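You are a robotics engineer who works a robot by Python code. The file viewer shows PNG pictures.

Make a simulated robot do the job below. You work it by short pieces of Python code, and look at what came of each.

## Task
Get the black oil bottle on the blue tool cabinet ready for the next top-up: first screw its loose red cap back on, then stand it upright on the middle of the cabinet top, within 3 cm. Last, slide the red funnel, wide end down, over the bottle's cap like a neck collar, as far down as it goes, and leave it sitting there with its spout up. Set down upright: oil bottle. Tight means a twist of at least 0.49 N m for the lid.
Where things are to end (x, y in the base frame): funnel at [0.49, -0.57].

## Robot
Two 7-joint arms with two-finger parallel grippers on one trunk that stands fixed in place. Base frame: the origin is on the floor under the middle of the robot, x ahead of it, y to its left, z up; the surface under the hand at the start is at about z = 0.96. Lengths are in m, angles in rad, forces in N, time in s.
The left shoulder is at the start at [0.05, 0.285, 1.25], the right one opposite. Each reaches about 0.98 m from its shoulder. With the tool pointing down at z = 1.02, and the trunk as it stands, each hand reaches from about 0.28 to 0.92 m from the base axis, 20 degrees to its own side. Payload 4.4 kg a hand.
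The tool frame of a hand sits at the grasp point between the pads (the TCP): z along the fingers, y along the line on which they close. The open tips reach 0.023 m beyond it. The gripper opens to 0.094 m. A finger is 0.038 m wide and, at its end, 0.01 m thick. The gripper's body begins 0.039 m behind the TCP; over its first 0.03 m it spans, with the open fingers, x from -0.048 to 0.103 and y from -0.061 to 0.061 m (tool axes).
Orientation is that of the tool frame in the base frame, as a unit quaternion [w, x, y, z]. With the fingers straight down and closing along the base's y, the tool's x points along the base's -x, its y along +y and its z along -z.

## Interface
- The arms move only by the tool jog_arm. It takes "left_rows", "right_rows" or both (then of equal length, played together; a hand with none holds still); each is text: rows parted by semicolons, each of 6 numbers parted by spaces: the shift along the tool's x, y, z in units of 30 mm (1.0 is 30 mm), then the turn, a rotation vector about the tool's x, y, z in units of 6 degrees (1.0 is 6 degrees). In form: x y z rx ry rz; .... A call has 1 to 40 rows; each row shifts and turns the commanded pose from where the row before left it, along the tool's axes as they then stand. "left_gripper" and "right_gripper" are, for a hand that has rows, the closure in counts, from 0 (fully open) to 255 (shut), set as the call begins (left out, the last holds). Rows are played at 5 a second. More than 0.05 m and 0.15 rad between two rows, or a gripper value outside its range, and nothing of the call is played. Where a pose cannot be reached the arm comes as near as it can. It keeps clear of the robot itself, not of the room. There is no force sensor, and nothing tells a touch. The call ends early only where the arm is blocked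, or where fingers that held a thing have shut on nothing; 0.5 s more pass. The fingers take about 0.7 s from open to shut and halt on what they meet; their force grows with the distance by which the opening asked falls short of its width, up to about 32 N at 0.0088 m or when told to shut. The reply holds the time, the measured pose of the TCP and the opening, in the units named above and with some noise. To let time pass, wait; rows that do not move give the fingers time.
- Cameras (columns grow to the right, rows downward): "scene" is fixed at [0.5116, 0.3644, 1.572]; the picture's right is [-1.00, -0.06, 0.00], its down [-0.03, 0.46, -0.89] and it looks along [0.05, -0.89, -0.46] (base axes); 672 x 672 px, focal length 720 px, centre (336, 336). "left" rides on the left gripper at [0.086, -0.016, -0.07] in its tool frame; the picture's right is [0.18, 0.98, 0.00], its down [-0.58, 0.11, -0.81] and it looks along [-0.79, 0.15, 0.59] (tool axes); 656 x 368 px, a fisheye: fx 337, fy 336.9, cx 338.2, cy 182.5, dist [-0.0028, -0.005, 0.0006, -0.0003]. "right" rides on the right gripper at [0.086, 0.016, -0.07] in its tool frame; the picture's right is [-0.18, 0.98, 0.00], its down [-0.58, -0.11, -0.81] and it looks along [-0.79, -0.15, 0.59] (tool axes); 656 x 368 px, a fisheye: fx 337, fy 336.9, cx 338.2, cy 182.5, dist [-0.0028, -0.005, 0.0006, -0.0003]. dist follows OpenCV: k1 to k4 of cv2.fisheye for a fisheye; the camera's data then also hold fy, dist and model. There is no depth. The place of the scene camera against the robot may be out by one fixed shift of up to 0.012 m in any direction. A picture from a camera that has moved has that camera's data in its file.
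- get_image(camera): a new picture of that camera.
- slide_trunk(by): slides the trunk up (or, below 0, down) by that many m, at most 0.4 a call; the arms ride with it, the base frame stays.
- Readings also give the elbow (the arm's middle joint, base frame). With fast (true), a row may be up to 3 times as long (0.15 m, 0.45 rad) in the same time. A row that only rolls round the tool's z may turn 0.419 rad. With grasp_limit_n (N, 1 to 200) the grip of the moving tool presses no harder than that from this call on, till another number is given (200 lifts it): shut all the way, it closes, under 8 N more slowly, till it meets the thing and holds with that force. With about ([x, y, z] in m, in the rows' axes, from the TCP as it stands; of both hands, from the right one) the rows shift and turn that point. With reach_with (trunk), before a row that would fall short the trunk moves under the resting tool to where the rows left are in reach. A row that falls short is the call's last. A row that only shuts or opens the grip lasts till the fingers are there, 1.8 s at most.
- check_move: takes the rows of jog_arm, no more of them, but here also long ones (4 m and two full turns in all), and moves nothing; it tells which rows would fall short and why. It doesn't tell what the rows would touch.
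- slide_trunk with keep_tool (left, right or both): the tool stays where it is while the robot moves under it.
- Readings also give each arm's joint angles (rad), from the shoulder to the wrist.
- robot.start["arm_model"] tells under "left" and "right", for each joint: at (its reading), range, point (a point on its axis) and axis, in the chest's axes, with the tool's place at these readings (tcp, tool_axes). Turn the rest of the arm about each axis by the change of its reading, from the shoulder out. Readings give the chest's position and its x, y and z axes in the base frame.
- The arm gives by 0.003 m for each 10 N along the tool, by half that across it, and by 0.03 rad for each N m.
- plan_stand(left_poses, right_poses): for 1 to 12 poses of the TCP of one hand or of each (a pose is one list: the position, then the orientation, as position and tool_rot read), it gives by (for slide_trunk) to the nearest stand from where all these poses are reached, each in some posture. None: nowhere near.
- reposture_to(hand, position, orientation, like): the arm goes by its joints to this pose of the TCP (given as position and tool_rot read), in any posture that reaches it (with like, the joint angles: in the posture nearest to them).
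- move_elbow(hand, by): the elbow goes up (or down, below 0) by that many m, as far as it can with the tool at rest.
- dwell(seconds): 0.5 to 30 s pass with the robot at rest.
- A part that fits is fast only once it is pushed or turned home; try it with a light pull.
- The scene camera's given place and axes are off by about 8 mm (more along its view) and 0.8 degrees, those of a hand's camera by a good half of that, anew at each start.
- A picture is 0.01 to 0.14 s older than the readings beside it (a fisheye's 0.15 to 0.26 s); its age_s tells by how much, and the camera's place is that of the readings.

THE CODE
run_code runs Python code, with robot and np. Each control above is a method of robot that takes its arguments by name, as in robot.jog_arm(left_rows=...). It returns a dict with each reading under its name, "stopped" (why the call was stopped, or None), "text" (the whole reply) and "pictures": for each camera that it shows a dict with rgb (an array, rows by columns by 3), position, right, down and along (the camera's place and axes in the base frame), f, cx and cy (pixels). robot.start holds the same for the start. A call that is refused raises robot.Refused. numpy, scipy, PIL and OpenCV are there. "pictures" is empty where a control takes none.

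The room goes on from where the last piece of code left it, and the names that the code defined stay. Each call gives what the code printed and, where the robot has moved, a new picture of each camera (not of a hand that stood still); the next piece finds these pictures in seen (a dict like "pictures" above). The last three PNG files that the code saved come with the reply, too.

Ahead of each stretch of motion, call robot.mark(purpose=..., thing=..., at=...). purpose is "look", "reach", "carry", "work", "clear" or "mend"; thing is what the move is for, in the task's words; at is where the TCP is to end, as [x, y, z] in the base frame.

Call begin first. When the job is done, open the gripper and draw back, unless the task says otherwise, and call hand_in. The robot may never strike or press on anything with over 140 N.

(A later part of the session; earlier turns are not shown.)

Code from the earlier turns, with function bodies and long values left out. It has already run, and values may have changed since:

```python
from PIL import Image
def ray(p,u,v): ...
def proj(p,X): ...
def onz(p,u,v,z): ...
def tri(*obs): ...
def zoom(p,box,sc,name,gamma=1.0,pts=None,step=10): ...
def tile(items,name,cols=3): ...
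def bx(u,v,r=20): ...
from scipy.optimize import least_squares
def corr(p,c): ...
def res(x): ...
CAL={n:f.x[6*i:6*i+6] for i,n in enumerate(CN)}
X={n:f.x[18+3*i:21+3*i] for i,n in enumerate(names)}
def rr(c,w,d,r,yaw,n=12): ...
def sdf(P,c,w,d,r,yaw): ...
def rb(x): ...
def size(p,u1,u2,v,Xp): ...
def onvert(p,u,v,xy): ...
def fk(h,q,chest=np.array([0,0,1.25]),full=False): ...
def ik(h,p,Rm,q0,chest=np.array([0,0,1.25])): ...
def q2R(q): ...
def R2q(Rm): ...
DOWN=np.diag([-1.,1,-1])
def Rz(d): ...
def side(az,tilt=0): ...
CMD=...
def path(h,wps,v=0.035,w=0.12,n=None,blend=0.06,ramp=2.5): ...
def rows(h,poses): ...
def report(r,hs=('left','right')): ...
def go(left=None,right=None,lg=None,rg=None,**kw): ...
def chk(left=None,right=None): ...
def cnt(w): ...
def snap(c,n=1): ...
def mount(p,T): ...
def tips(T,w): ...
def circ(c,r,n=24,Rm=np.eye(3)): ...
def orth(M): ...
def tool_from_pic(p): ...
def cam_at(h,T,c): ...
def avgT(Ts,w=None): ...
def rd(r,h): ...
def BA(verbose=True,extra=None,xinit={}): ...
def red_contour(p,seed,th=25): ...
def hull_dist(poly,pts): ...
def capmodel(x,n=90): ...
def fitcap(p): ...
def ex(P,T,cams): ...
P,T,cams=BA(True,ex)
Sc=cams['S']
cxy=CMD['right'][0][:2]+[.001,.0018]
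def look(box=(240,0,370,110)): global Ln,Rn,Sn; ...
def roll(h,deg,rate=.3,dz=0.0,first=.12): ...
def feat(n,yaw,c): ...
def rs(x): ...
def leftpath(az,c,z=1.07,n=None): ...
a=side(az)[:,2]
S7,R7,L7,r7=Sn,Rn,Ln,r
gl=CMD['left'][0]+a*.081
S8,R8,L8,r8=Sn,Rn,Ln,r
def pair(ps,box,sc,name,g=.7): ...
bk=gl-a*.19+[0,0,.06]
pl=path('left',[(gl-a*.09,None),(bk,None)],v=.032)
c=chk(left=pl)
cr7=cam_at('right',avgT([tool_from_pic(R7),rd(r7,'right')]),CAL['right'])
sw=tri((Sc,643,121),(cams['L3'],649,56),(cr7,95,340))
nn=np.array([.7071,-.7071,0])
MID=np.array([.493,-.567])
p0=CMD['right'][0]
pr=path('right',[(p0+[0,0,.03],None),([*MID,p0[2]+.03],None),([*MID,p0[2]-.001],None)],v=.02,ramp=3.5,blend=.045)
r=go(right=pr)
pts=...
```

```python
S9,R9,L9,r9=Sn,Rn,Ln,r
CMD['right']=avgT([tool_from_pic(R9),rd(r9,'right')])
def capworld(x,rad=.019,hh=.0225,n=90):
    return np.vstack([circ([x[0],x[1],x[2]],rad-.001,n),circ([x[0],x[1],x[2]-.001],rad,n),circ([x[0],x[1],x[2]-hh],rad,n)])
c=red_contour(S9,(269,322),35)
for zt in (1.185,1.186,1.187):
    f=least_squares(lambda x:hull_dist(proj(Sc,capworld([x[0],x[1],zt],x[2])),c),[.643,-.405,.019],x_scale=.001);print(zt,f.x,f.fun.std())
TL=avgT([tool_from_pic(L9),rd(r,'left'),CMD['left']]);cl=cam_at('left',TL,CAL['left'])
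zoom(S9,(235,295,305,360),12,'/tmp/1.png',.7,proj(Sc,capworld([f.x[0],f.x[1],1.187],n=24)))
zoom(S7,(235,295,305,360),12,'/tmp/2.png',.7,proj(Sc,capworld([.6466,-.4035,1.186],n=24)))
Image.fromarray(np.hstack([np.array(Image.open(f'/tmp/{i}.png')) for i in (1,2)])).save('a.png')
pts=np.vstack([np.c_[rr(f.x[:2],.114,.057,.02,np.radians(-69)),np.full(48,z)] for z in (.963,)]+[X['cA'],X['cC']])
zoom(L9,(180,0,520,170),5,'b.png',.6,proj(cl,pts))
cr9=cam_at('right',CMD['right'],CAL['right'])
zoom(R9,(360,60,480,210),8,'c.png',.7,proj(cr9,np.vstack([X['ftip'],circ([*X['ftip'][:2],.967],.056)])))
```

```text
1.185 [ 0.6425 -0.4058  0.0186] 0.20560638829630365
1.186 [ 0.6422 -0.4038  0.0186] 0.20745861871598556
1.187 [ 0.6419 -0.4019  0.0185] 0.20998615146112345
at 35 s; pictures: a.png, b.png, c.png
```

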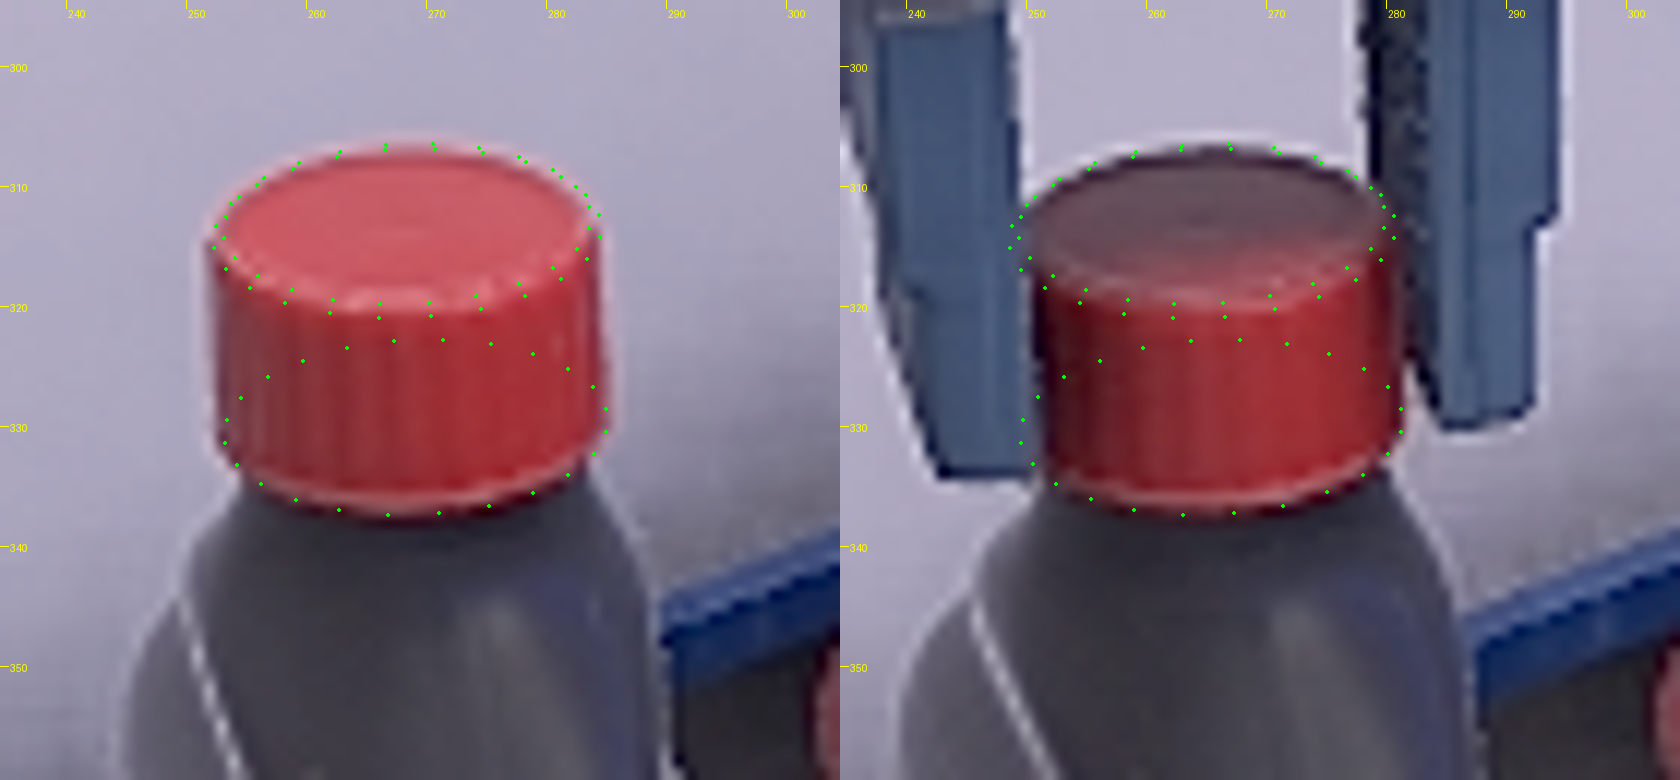

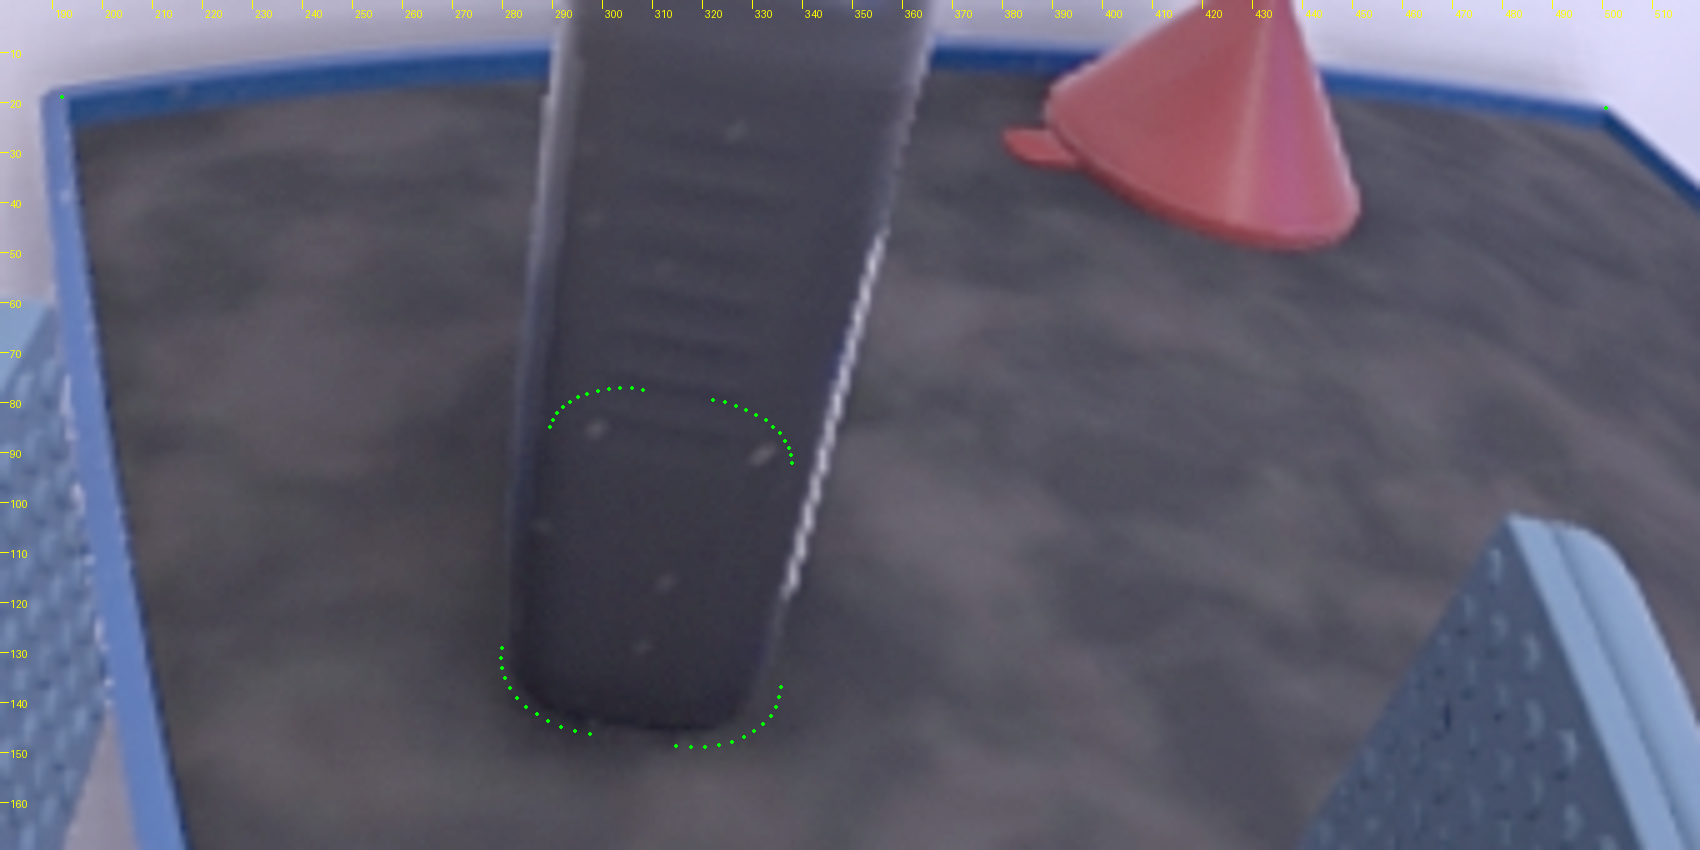

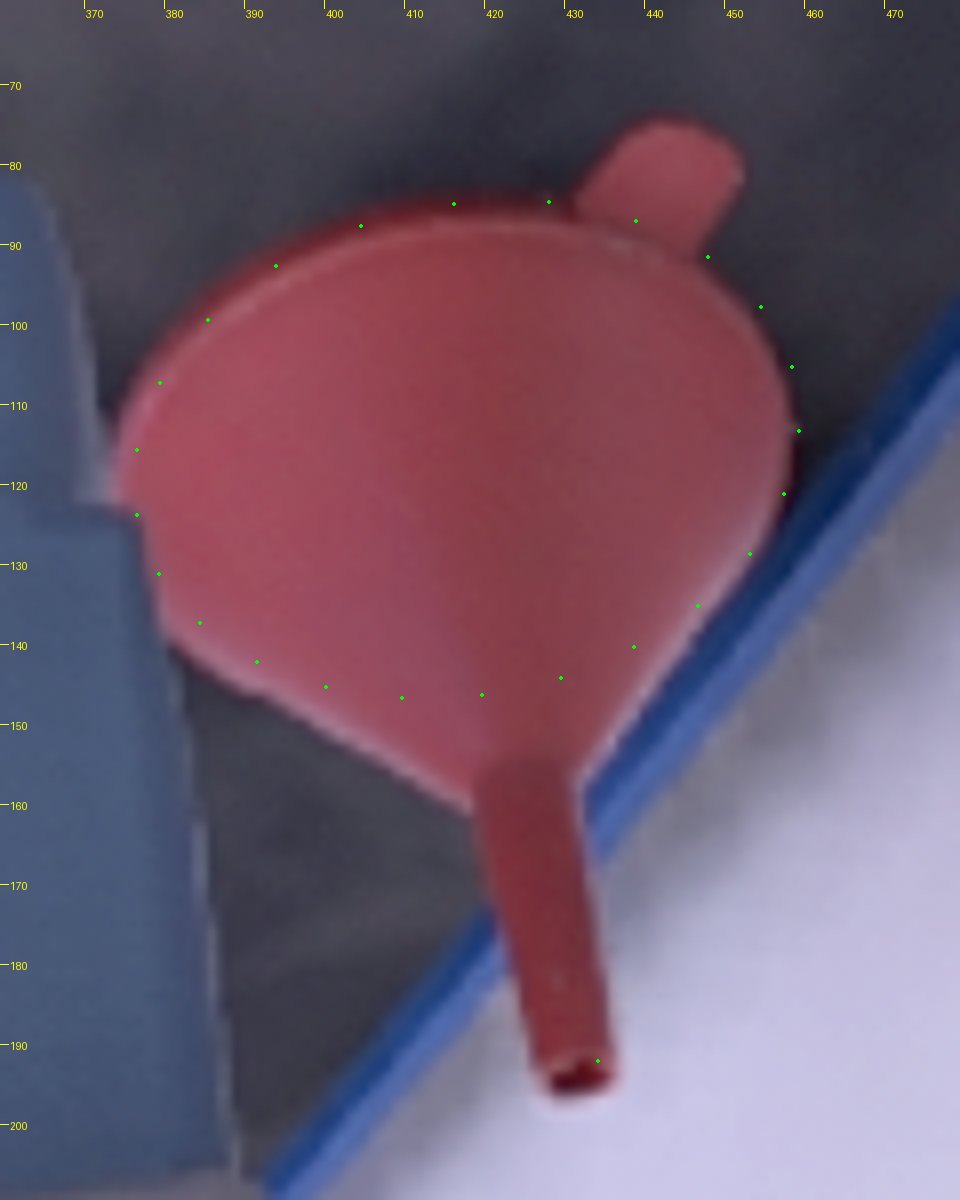

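```python
bxy=np.array([.6425,-.4045]);Ry=Rz(-107)@DOWN
robot.mark(purpose='mend',thing='oil bottle',at=[*map(float,bxy),1.184])
r=go(right=path('right',[([*bxy,1.228],Ry),([*bxy,1.184],None)],v=.02,blend=.04),rg=cnt(.066))
assert r['stopped'] is None
r=go(right=[CMD['right']],rg=255);look();R10,S10,L10,r10=Rn,Sn,Ln,r
assert .035<r['right_gripper_width']<.041
r=go(right=path('right',[([*bxy,1.196],None)],v=.005));look()
pair([R10,Rn],(250,30,440,220),5,'a.png',.8)
pair([L10,Ln],(250,40,380,170),6,'b.png',.6)
```

```text
t 37.5 stopped None chest [-0.0005, 0.0011, 1.1511]
left pos [0.5616, -0.2017, 1.1284] err mm [ 0.3  1.3 -1.6] rot err deg [ 0.2  -0.13 -0.09] w 0.0938 
  q [1.084, 0.089, -1.098, 1.735, -2.562, 0.513, 0.469] elbow [0.424, 0.3052, 0.9645]
right pos [0.6435, -0.4055, 1.1851] err mm [ 1.  -1.   1.1] rot err deg [0.25 0.04 0.01] w 0.0664 
  q [-0.803, 2.351, 0.857, 1.466, -1.047, 1.524, -0.803] elbow [0.2793, -0.5708, 1.3558]
t 38.5 stopped None chest [-0.0006, 0.0012, 1.151]
left pos [0.5616, -0.2014, 1.1282] err mm [ 0.3  1.6 -1.8] rot err deg [ 0.2  -0.13  0.  ] w 0.0938 
  q [1.084, 0.089, -1.098, 1.735, -2.562, 0.513, 0.469] elbow [0.4244, 0.3054, 0.9616]
right pos [0.6428, -0.4044, 1.1842] err mm [0.3 0.1 0.2] rot err deg [-0.12 -0.23  0.17] w 0.0386 
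  q [-0.799, 2.353, 0.853, 1.471, -1.052, 1.52, -0.799] elbow [0.2792, -0.5737, 1.3571]
pic tcp err [ 0.6  0.5 -0.8] [-0.31 -0.17  0.17]
t 40.4 stopped None chest [0.0006, 0.0006, 1.1509]
left pos [0.5615, -0.2019, 1.1291] err mm [ 0.2  1.1 -0.9] rot err deg [ 0.14 -0.09 -0.16] w 0.0938 
  q [1.084, 0.089, -1.098, 1.735, -2.562, 0.513, 0.469] elbow [0.4244, 0.3054, 0.9616]
right pos [0.6428, -0.4034, 1.1952] err mm [ 0.3  1.1 -0.8] rot err deg [-0.07  0.09  0.01] w 0.0386 
  q [-0.784, 2.361, 0.855, 1.459, -1.038, 1.541, -0.805] elbow [0.2762, -0.5704, 1.3619]
pic tcp err [ 0.6  1.1 -0.8] [-0.09 -0.02  0.21]
at 40 s; pictures: scene, right, left, a.png, b.png
```

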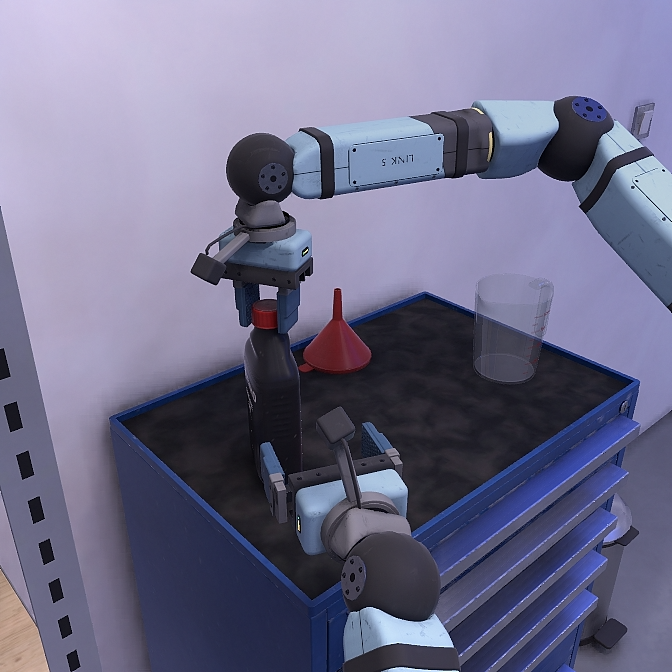

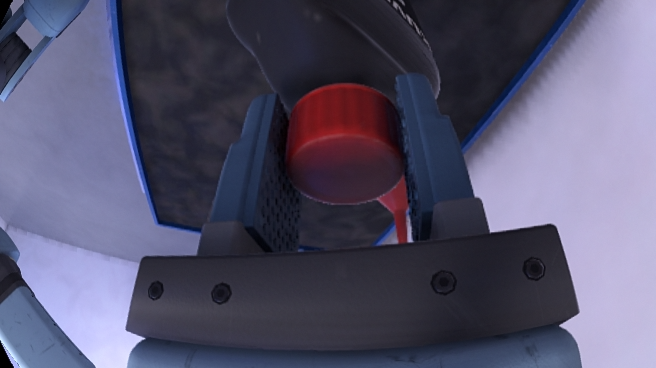

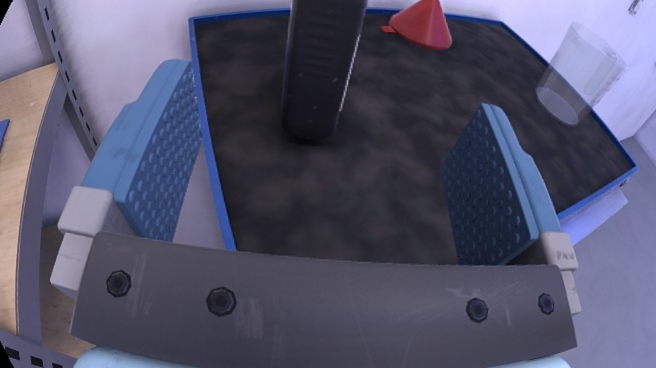

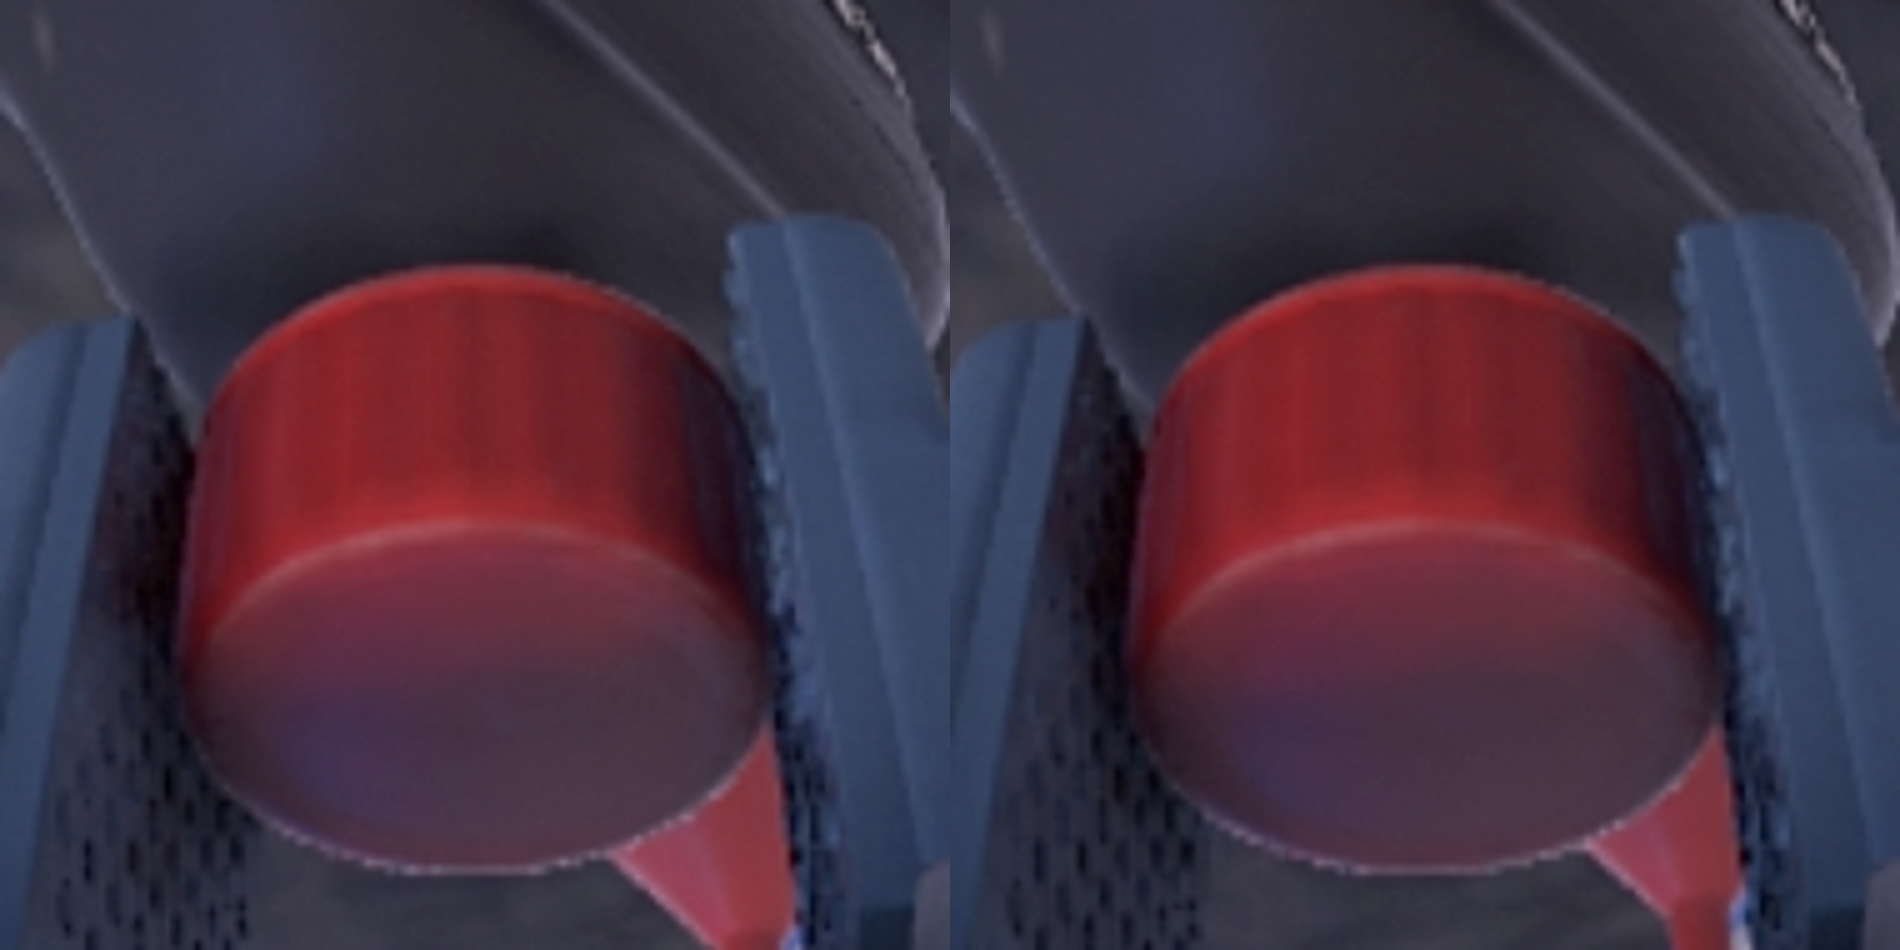

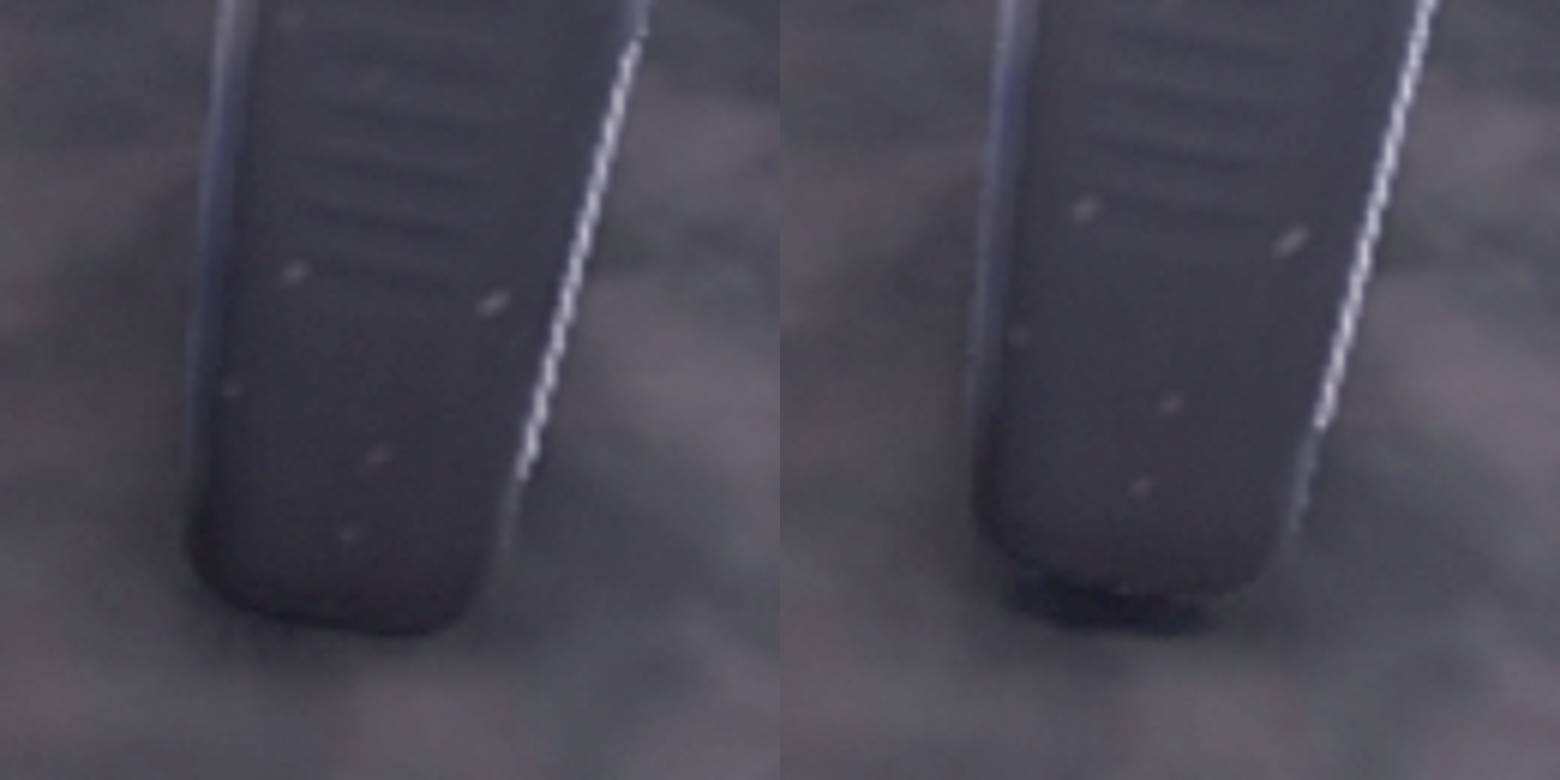

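```python
pr=path('right',[([*MID,1.198],None),([*MID,1.183],None)],v=.016,ramp=4,blend=.025)
robot.mark(purpose='carry',thing='oil bottle',at=[*map(float,MID),1.183])
r=go(right=pr);look()
pts=np.vstack([np.c_[rr(MID,.114,.057,.02,np.radians(-71)),np.full(48,z)] for z in (.963,1.11)]+[circ([*MID,1.186],.019)])
zoom(Sn,(290,220,470,450),6,'a.png',.6,proj(Sc,pts))
pair([R10,Rn],(250,30,440,220),4,'b.png',.8)
```

```text
t 44.5 stopped None chest [0.0002, 0.0006, 1.1505]
left pos [0.5612, -0.2019, 1.1293] err mm [-0.1  1.1 -0.7] rot err deg [ 0.2  -0.13  0.14] w 0.0938 
  q [1.084, 0.089, -1.098, 1.735, -2.56, 0.515, 0.469] elbow [0.4244, 0.3054, 0.9616]
right pos [0.493, -0.5681, 1.1846] err mm [-0.  -1.1  1.6] rot err deg [-0.09 -0.07  0.01] w 0.0386 
  q [-0.464, 1.848, 0.742, 1.737, -1.281, 1.778, -0.922] elbow [0.1193, -0.6845, 1.2594]
pic tcp err [ 0.4 -0.6  0.1] [-0.14 -0.04  0.18]
at 45 s; pictures: scene, right, left, a.png, b.png
```

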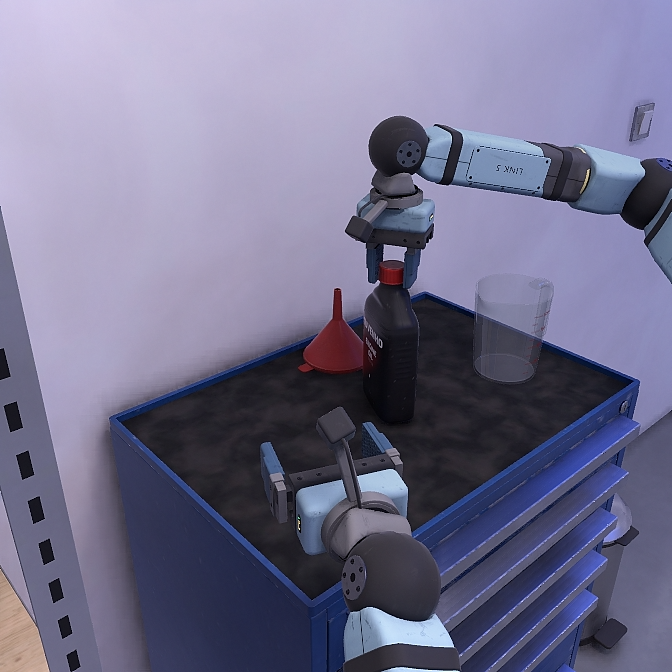

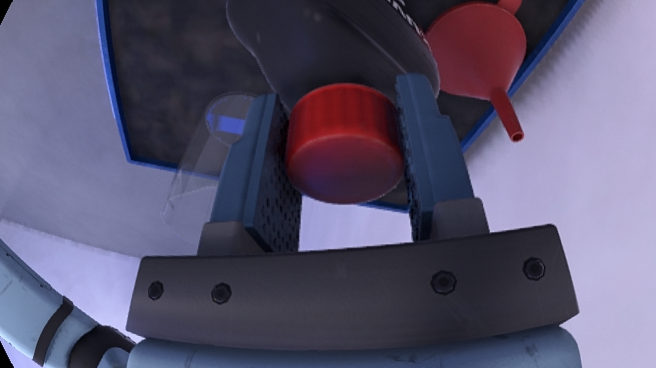

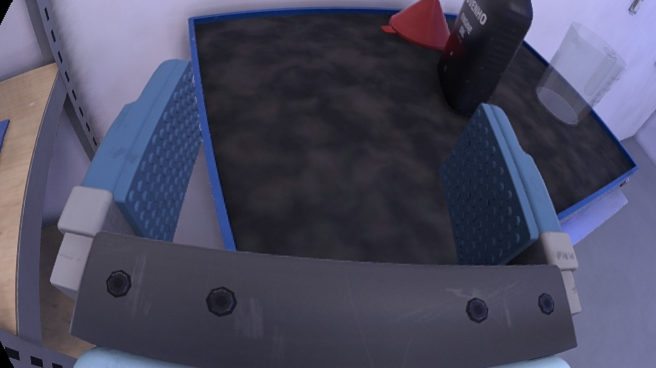

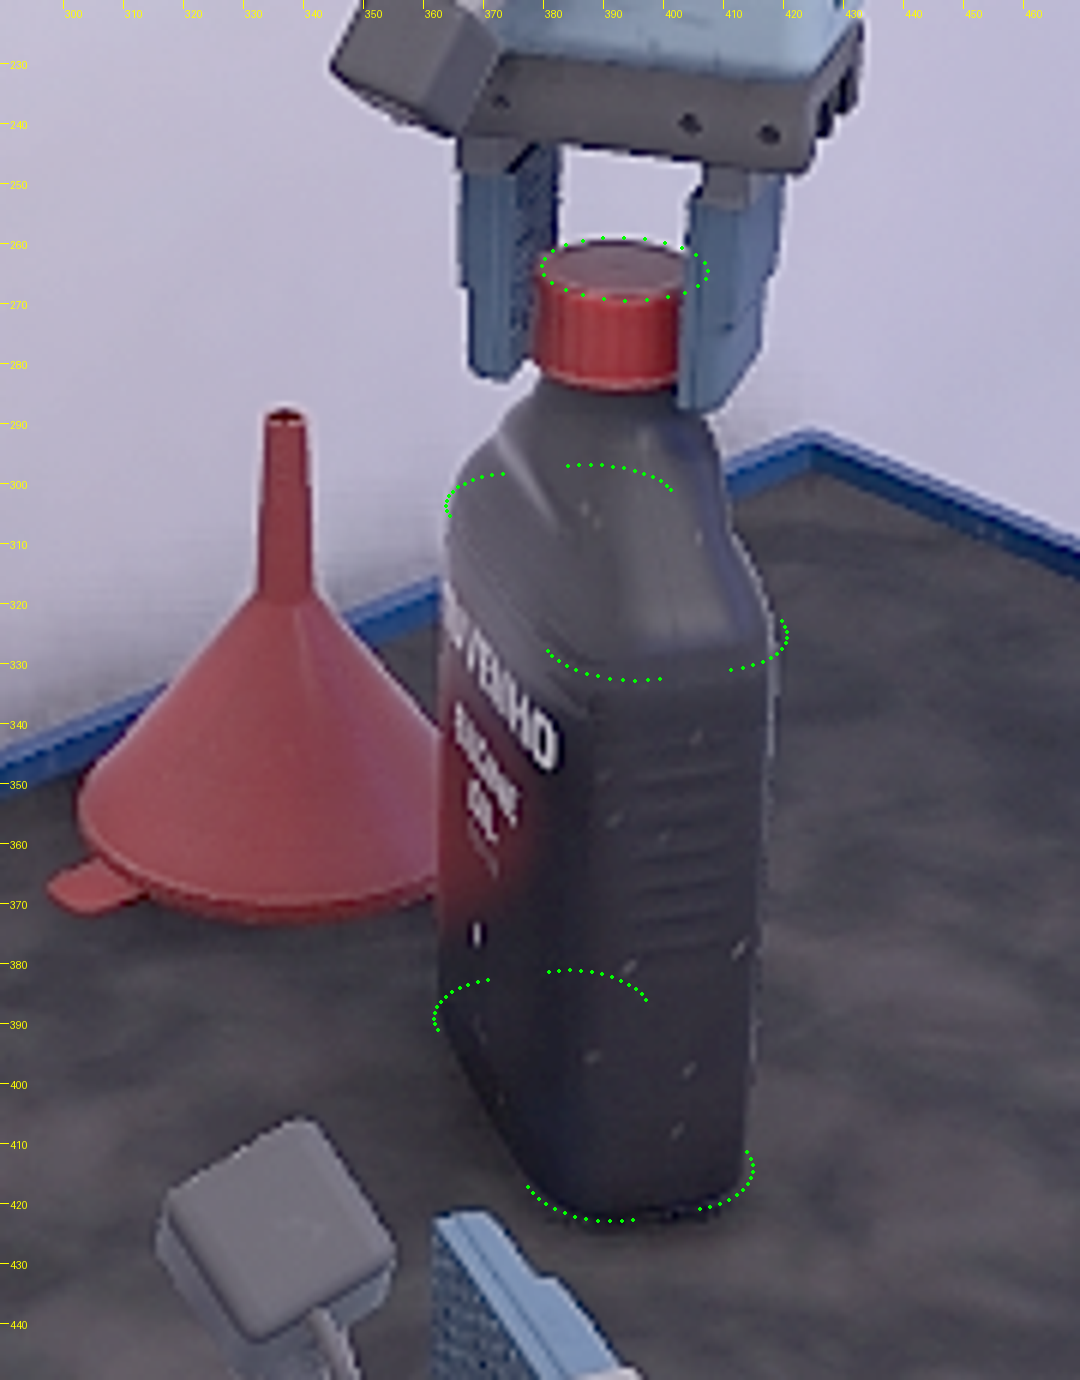

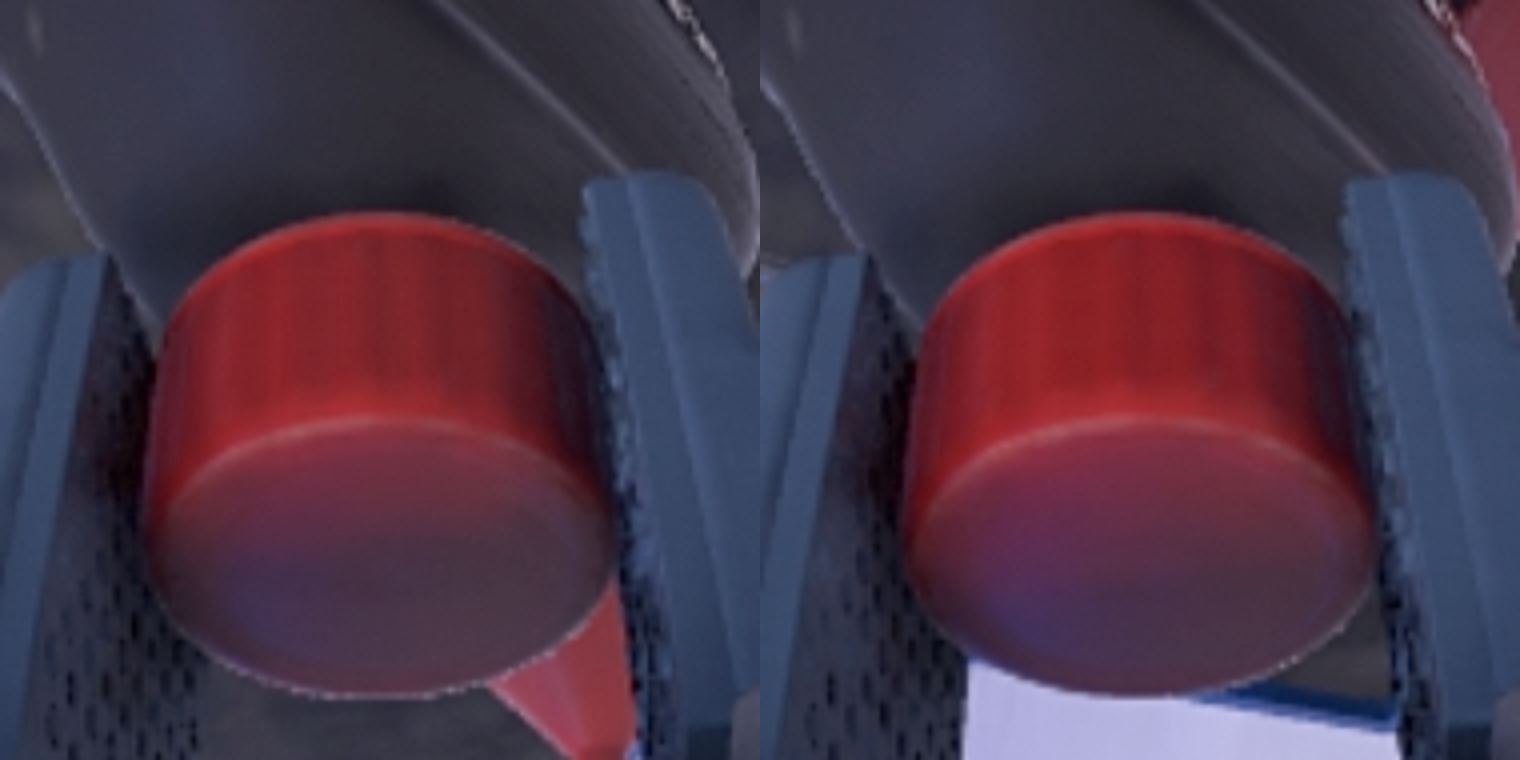

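```python
S11,R11,L11,r11=Sn,Rn,Ln,r
T11=avgT([tool_from_pic(R11),rd(r,'right'),CMD['right']]);cr11=cam_at('right',T11,CAL['right'])
ft=tri((Sc,336.9,288.8),(cr9,431.2,193.7),(cr11,517.5,136.7),(cams['L3'],429,44),(cams['R0'],222.7,87.8));print(ft);F=ft[0]
zoom(R11,(420,0,560,160),7,'a.png',.7,proj(cr11,np.vstack([F,circ([*F[:2],.967],.0565)])))
p0=CMD['right'][0]
wp=[(p0+[0,0,.045],None),([*F[:2],1.20],None),([*F[:2],1.066],None),([*F[:2],1.31],None),([*MID,1.31],None),([*MID,1.236],None)]
pp=path('right',wp,v=.04,blend=0);chk(right=pp)
for cz in (1.15,1.2,1.25):
    q=np.array(r['right_joint angles']);print(cz)
    for i,(a_,b_) in enumerate(pp):
        q,e=ik('right',a_,b_,q,np.array([0,0,cz]))
        if i%3==0:print(a_.round(3),q.round(2),round(e,2),fk('right',q,np.array([0,0,cz]),True)[2][3].round(3))
```

```text
(array([ 0.5776, -0.7023,  1.0861]), [0.0013, 0.002, 0.0015, 0.0021, 0.0007])
every row is in reach
1.15
[ 0.493 -0.567  1.191] [-0.46  1.86  0.75  1.73 -1.27  1.79 -0.92] 0.0 [ 0.121 -0.684  1.261]
[ 0.528 -0.622  1.217] [-0.51  1.93  0.75  1.5  -1.26  1.79 -1.1 ] 0.0 [ 0.142 -0.673  1.284]
[ 0.578 -0.702  1.177] [-0.69  2.01  0.74  1.2  -1.26  1.68 -1.33] 0.0 [ 0.183 -0.66   1.287]
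[ 0.578 -0.702  1.075] [-0.8   1.94  0.7   1.3  -1.29  1.51 -1.3 ] 0.0 [ 0.179 -0.672  1.254]
[ 0.578 -0.702  1.194] [-0.68  2.02  0.74  1.18 -1.25  1.71 -1.34] 0.0 [ 0.185 -0.656  1.294]
[ 0.576 -0.7    1.31 ] [-0.62  2.16  0.78  0.98 -1.2   1.88 -1.42] 0.0 [ 0.204 -0.626  1.342]
[ 0.513 -0.599  1.31 ] [-0.42  2.03  0.79  1.43 -1.18  1.93 -1.07] 0.0 [ 0.144 -0.655  1.325]
[ 0.493 -0.567  1.244] [-0.41  1.92  0.77  1.66 -1.21  1.85 -0.94] 0.0 [ 0.126 -0.675  1.287]
1.2
[ 0.493 -0.567  1.191] [-0.5   1.81  0.71  1.78 -1.32  1.72 -0.91] 0.0 [ 0.117 -0.69   1.29 ]
[ 0.528 -0.622  1.217] [-0.55  1.88  0.72  1.56 -1.3   1.72 -1.08] 0.0 [ 0.137 -0.68   1.314]
[ 0.578 -0.702  1.177] [-0.73  1.97  0.71  1.26 -1.27  1.6  -1.32] 0.0 [ 0.179 -0.667  1.321]
[ 0.578 -0.702  1.075] [-0.87  1.93  0.67  1.31 -1.29  1.42 -1.3 ] 0.0 [ 0.182 -0.674  1.292]
[ 0.578 -0.702  1.194] [-0.72  1.98  0.71  1.24 -1.26  1.63 -1.32] 0.0 [ 0.18  -0.664  1.327]
[ 0.576 -0.7    1.31 ] [-0.63  2.1   0.76  1.09 -1.22  1.81 -1.38] 0.0 [ 0.193 -0.641  1.371]
[ 0.513 -0.599  1.31 ] [-0.44  1.96  0.77  1.52 -1.22  1.86 -1.04] 0.0 [ 0.137 -0.668  1.351]
[ 0.493 -0.567  1.244] [-0.45  1.86  0.73  1.72 -1.26  1.79 -0.92] 0.0 [ 0.121 -0.683  1.314]
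1.25
[ 0.493 -0.567  1.191] [-0.55  1.77  0.67  1.82 -1.38  1.63 -0.9 ] 0.0 [ 0.114 -0.694  1.324]
[ 0.528 -0.622  1.217] [-0.59  1.85  0.69  1.61 -1.34  1.64 -1.07] 0.0 [ 0.133 -0.686  1.347]
[ 0.578 -0.702  1.177] [-0.79  1.95  0.68  1.29 -1.28  1.51 -1.3 ] 0.0 [ 0.179 -0.671  1.357]
[ 0.578 -0.702  1.075] [-0.94  1.93  0.65  1.32 -1.28  1.32 -1.3 ] 0.0 [ 0.189 -0.673  1.331]
[ 0.578 -0.702  1.194] [-0.76  1.96  0.69  1.28 -1.28  1.54 -1.31] 0.0 [ 0.178 -0.67   1.362]
[ 0.576 -0.7    1.31 ] [-0.65  2.04  0.73  1.17 -1.24  1.73 -1.34] 0.0 [ 0.184 -0.653  1.402]
[ 0.513 -0.599  1.31 ] [-0.47  1.9   0.74  1.6  -1.26  1.79 -1.02] 0.0 [ 0.132 -0.677  1.377]
[ 0.493 -0.567  1.244] [-0.49  1.81  0.7   1.78 -1.32  1.72 -0.91] 0.0 [ 0.117 -0.69   1.343]
at 45 s; pictures: scene, a.png
```

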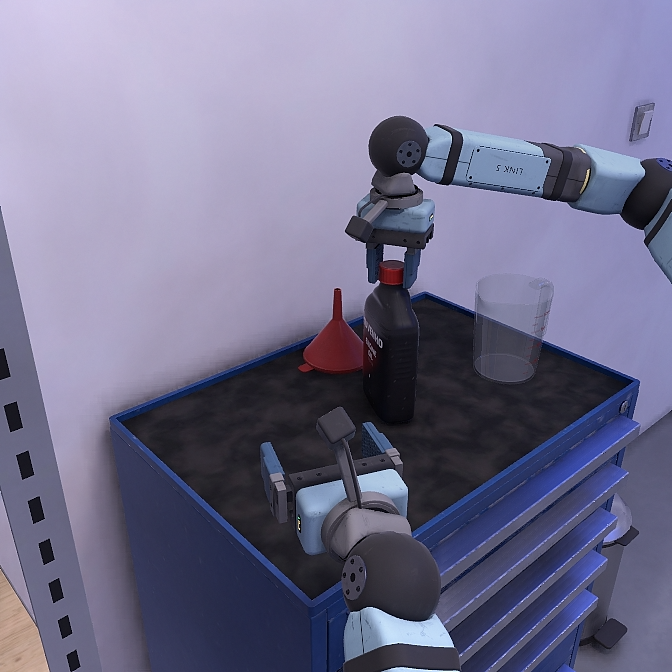

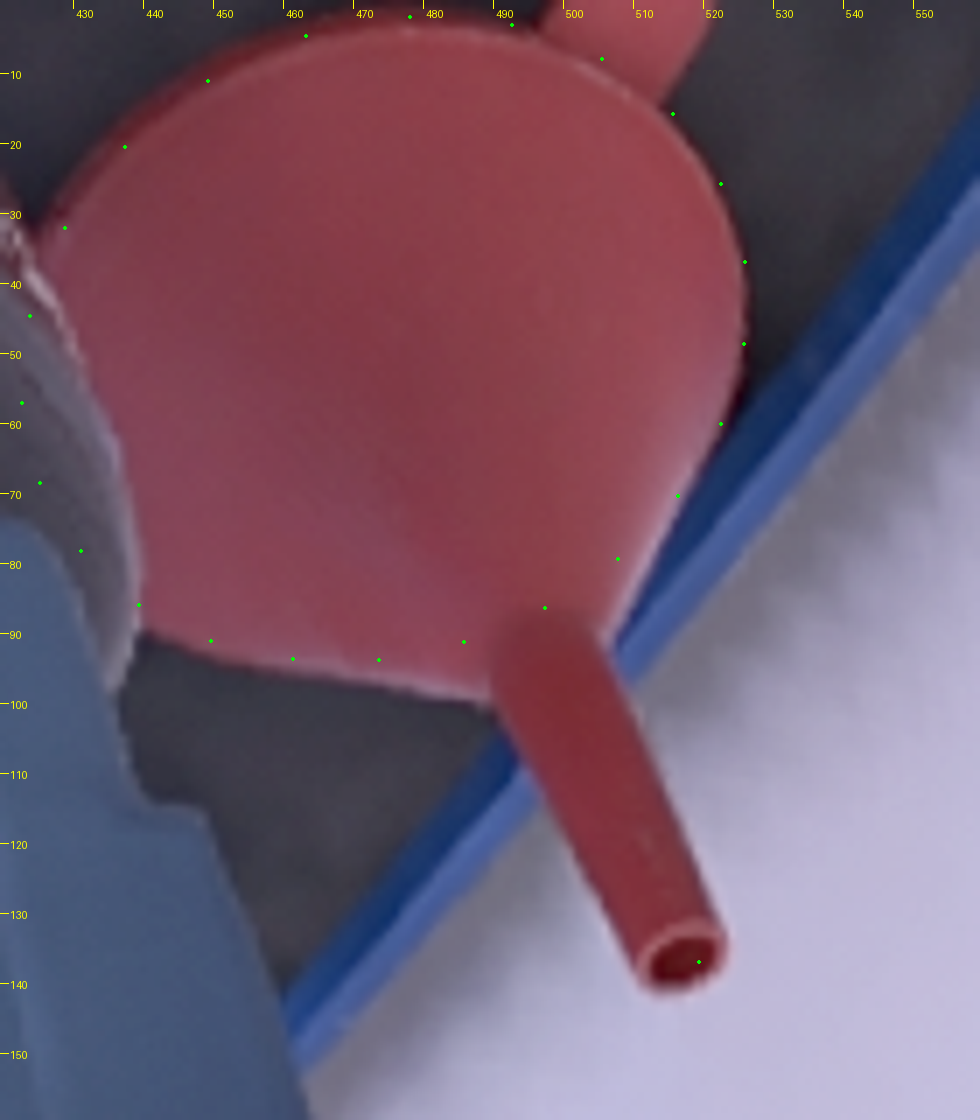

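```python
fxy=np.array([.5768,-.7022])
robot.mark(purpose='clear',thing='oil bottle',at=[*map(float,MID),1.183])
r=go(right=[CMD['right']],rg=cnt(.06))
assert r['right_gripper_width']>.052
robot.mark(purpose='reach',thing='red funnel',at=[*map(float,fxy),1.066])
r=go(right=path('right',[(p0+[0,0,.05],None),([.555,-.668,1.215],None),([*fxy,1.17],None),([*fxy,1.125],None)],v=.028,blend=.04));look()
T12=avgT([tool_from_pic(Rn),rd(r,'right'),CMD['right']]);cr12=cam_at('right',T12,CAL['right'])
zoom(Rn,(240,0,450,160),6,'a.png',.7,proj(cr12,np.vstack([circ([*fxy,1.086],.0055,12),circ([*fxy,.967],.0565)])))
```

```text
t 45.7 stopped None chest [0.0003, 0.0009, 1.1501]
left pos [0.5608, -0.2017, 1.128] err mm [-0.5  1.3 -2. ] rot err deg [ 0.2  -0.13 -0.09] w 0.0938 
  q [1.084, 0.089, -1.098, 1.735, -2.56, 0.515, 0.469] elbow [0.4244, 0.3054, 0.9616]
right pos [0.4942, -0.5679, 1.1841] err mm [ 1.2 -0.9  1.1] rot err deg [-0.09 -0.07  0.01] w 0.0595 
  q [-0.464, 1.848, 0.74, 1.737, -1.279, 1.777, -0.922] elbow [0.125, -0.6865, 1.2558]
t 48.7 stopped None chest [0.0003, 0.0008, 1.1503]
left pos [0.5608, -0.2018, 1.1281] err mm [-0.5  1.2 -1.9] rot err deg [ 0.14 -0.09 -0.16] w 0.0938 
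  q [1.084, 0.089, -1.098, 1.735, -2.56, 0.515, 0.469] elbow [0.4244, 0.3054, 0.9616]
right pos [0.5773, -0.7037, 1.1262] err mm [ 0.5 -1.5  1.2] rot err deg [ 0.07 -0.09  0.01] w 0.0595 
  q [-0.74, 1.969, 0.716, 1.258, -1.276, 1.597, -1.318] elbow [0.1792, -0.6638, 1.2683]
pic tcp err [ 1.5 -0.2  0.7] [-0.14 -0.01  0.22]
at 49 s; pictures: scene, right, left, a.png
```

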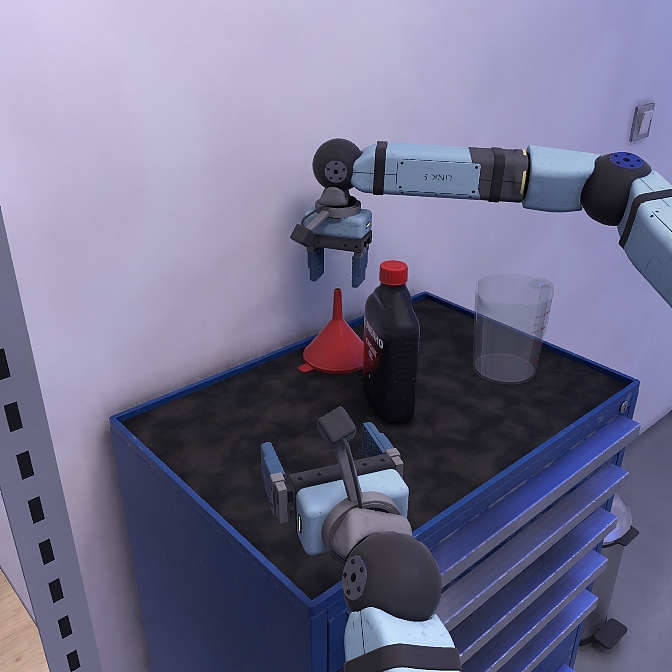

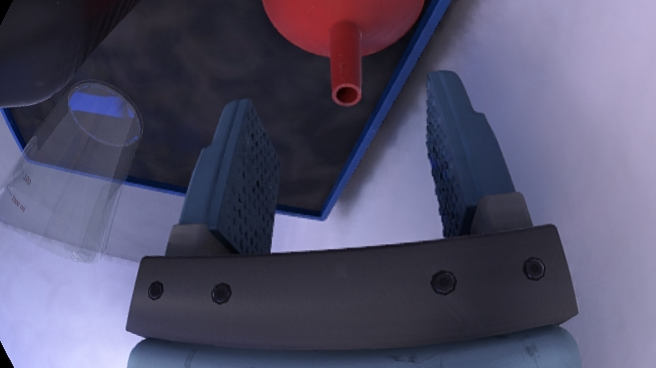

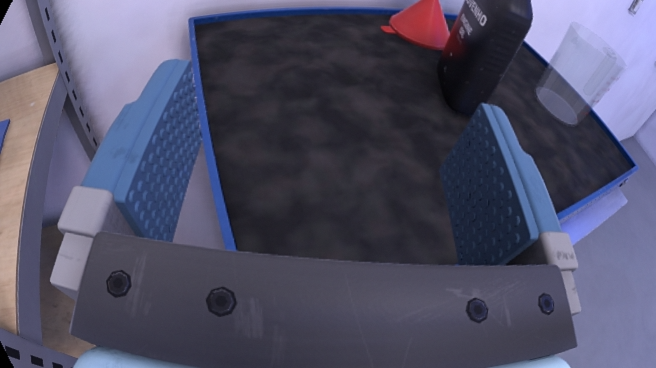

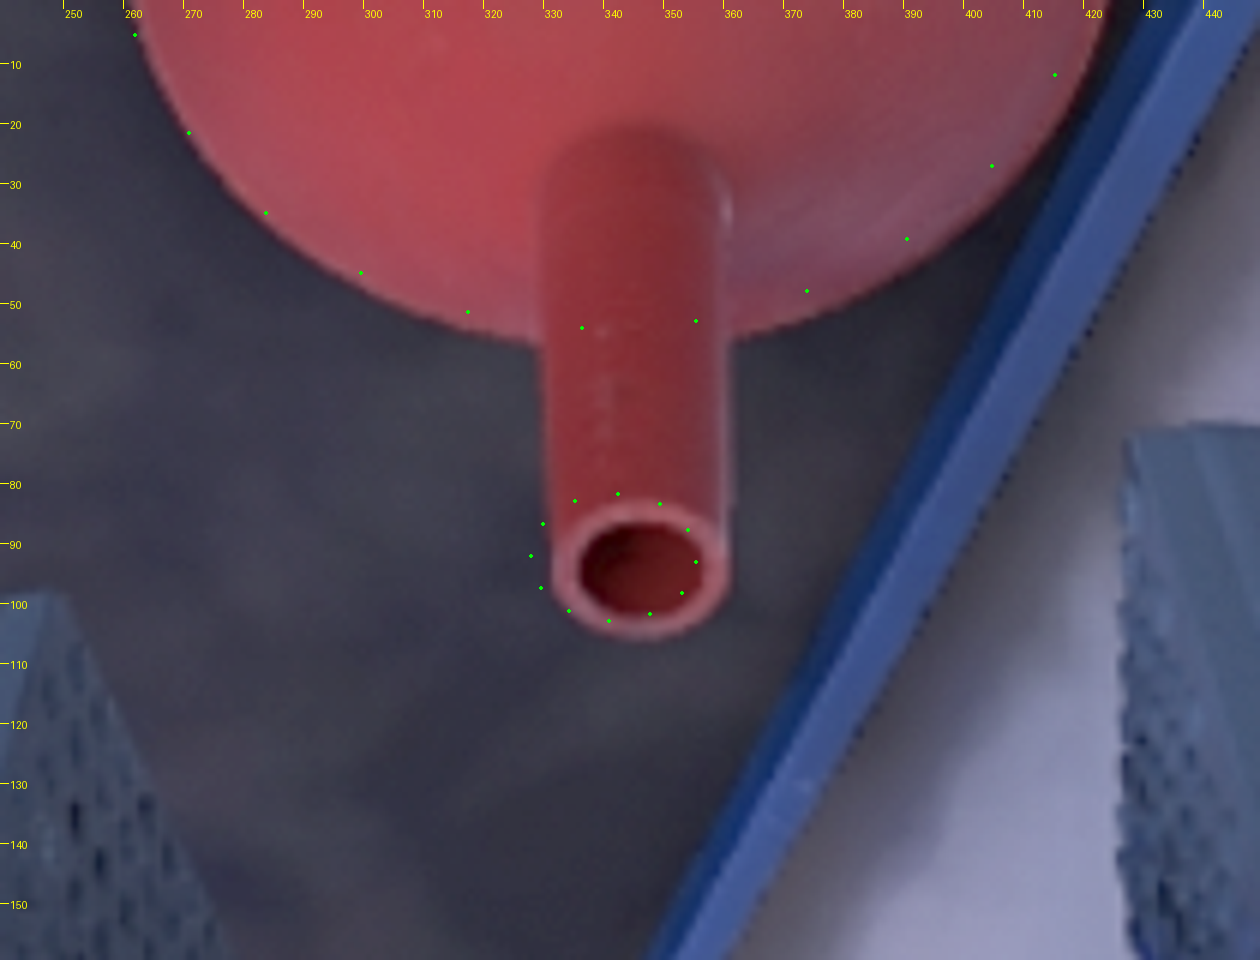

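```python
S12=Sn
c=red_contour(S12,(393,272),35)
f=least_squares(lambda x:hull_dist(proj(Sc,capworld([x[0],x[1],1.1857],x[2])),c),[*MID,.019],x_scale=.001);print('cap now',f.x)
sp=onz(cr12,346.3,94.3,1.086);print(sp,T12[0])
g_=np.r_[CMD['right'][0][:2]+(sp-T12[0])[:2],1.065]
r=go(right=path('right',[(g_,None)],v=.022),rg=cnt(.04))
r=go(right=[CMD['right']],rg=255,grasp_limit_n=20);R13=snap('right',2)
assert .008<r['right_gripper_width']<.02
robot.mark(purpose='carry',thing='red funnel',at=[*map(float,MID),1.236])
r=go(right=path('right',[([*g_[:2],1.12],None)],v=.018));look()
pair([R13,Rn],(200,0,490,260),3,'b.png',.8)
```

```text
cap now [ 0.4929 -0.5668  0.0182]
[ 0.578  -0.7038  1.086 ] [ 0.5775 -0.7028  1.1256]
t 50.2 stopped None chest [0.0003, 0.0009, 1.1503]
left pos [0.5609, -0.2017, 1.1281] err mm [-0.4  1.3 -1.9] rot err deg [ 0.07 -0.04  0.  ] w 0.0938 
  q [1.084, 0.089, -1.098, 1.735, -2.56, 0.515, 0.468] elbow [0.4231, 0.3048, 0.9626]
right pos [0.5771, -0.7026, 1.0649] err mm [-0.3  0.6 -0.1] rot err deg [-0.07  0.09  0.01] w 0.0404 
  q [-0.801, 1.944, 0.674, 1.3, -1.281, 1.487, -1.306] elbow [0.1812, -0.671, 1.2537]
t 51.6 stopped None chest [0.0003, 0.0009, 1.1503]
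left pos [0.5608, -0.2017, 1.1281] err mm [-0.5  1.3 -1.9] rot err deg [ 0.2  -0.13  0.  ] w 0.0938 
  q [1.084, 0.089, -1.098, 1.735, -2.56, 0.515, 0.468] elbow [0.4231, 0.3048, 0.9626]
right pos [0.5776, -0.7034, 1.0649] err mm [ 0.2 -0.2 -0.1] rot err deg [-0.09 -0.07  0.01] w 0.0171 
  q [-0.798, 1.944, 0.672, 1.3, -1.281, 1.489, -1.306] elbow [0.179, -0.6723, 1.2538]
t 53.1 stopped None chest [0.0003, 0.0008, 1.1499]
left pos [0.5608, -0.2018, 1.1282] err mm [-0.5  1.2 -1.8] rot err deg [ 0.14 -0.09  0.07] w 0.0938 
  q [1.084, 0.089, -1.098, 1.735, -2.56, 0.515, 0.468] elbow [0.4231, 0.3048, 0.9626]
right pos [0.5777, -0.7018, 1.1214] err mm [0.3 1.4 1.4] rot err deg [-0.09 -0.07  0.01] w 0.017 
  q [-0.744, 1.969, 0.712, 1.262, -1.276, 1.592, -1.314] elbow [0.1803, -0.6645, 1.2722]
pic tcp err [0.1 2.6 0.7] [ 0.05 -0.05  0.15]
at 53 s; pictures: scene, right, b.png
```

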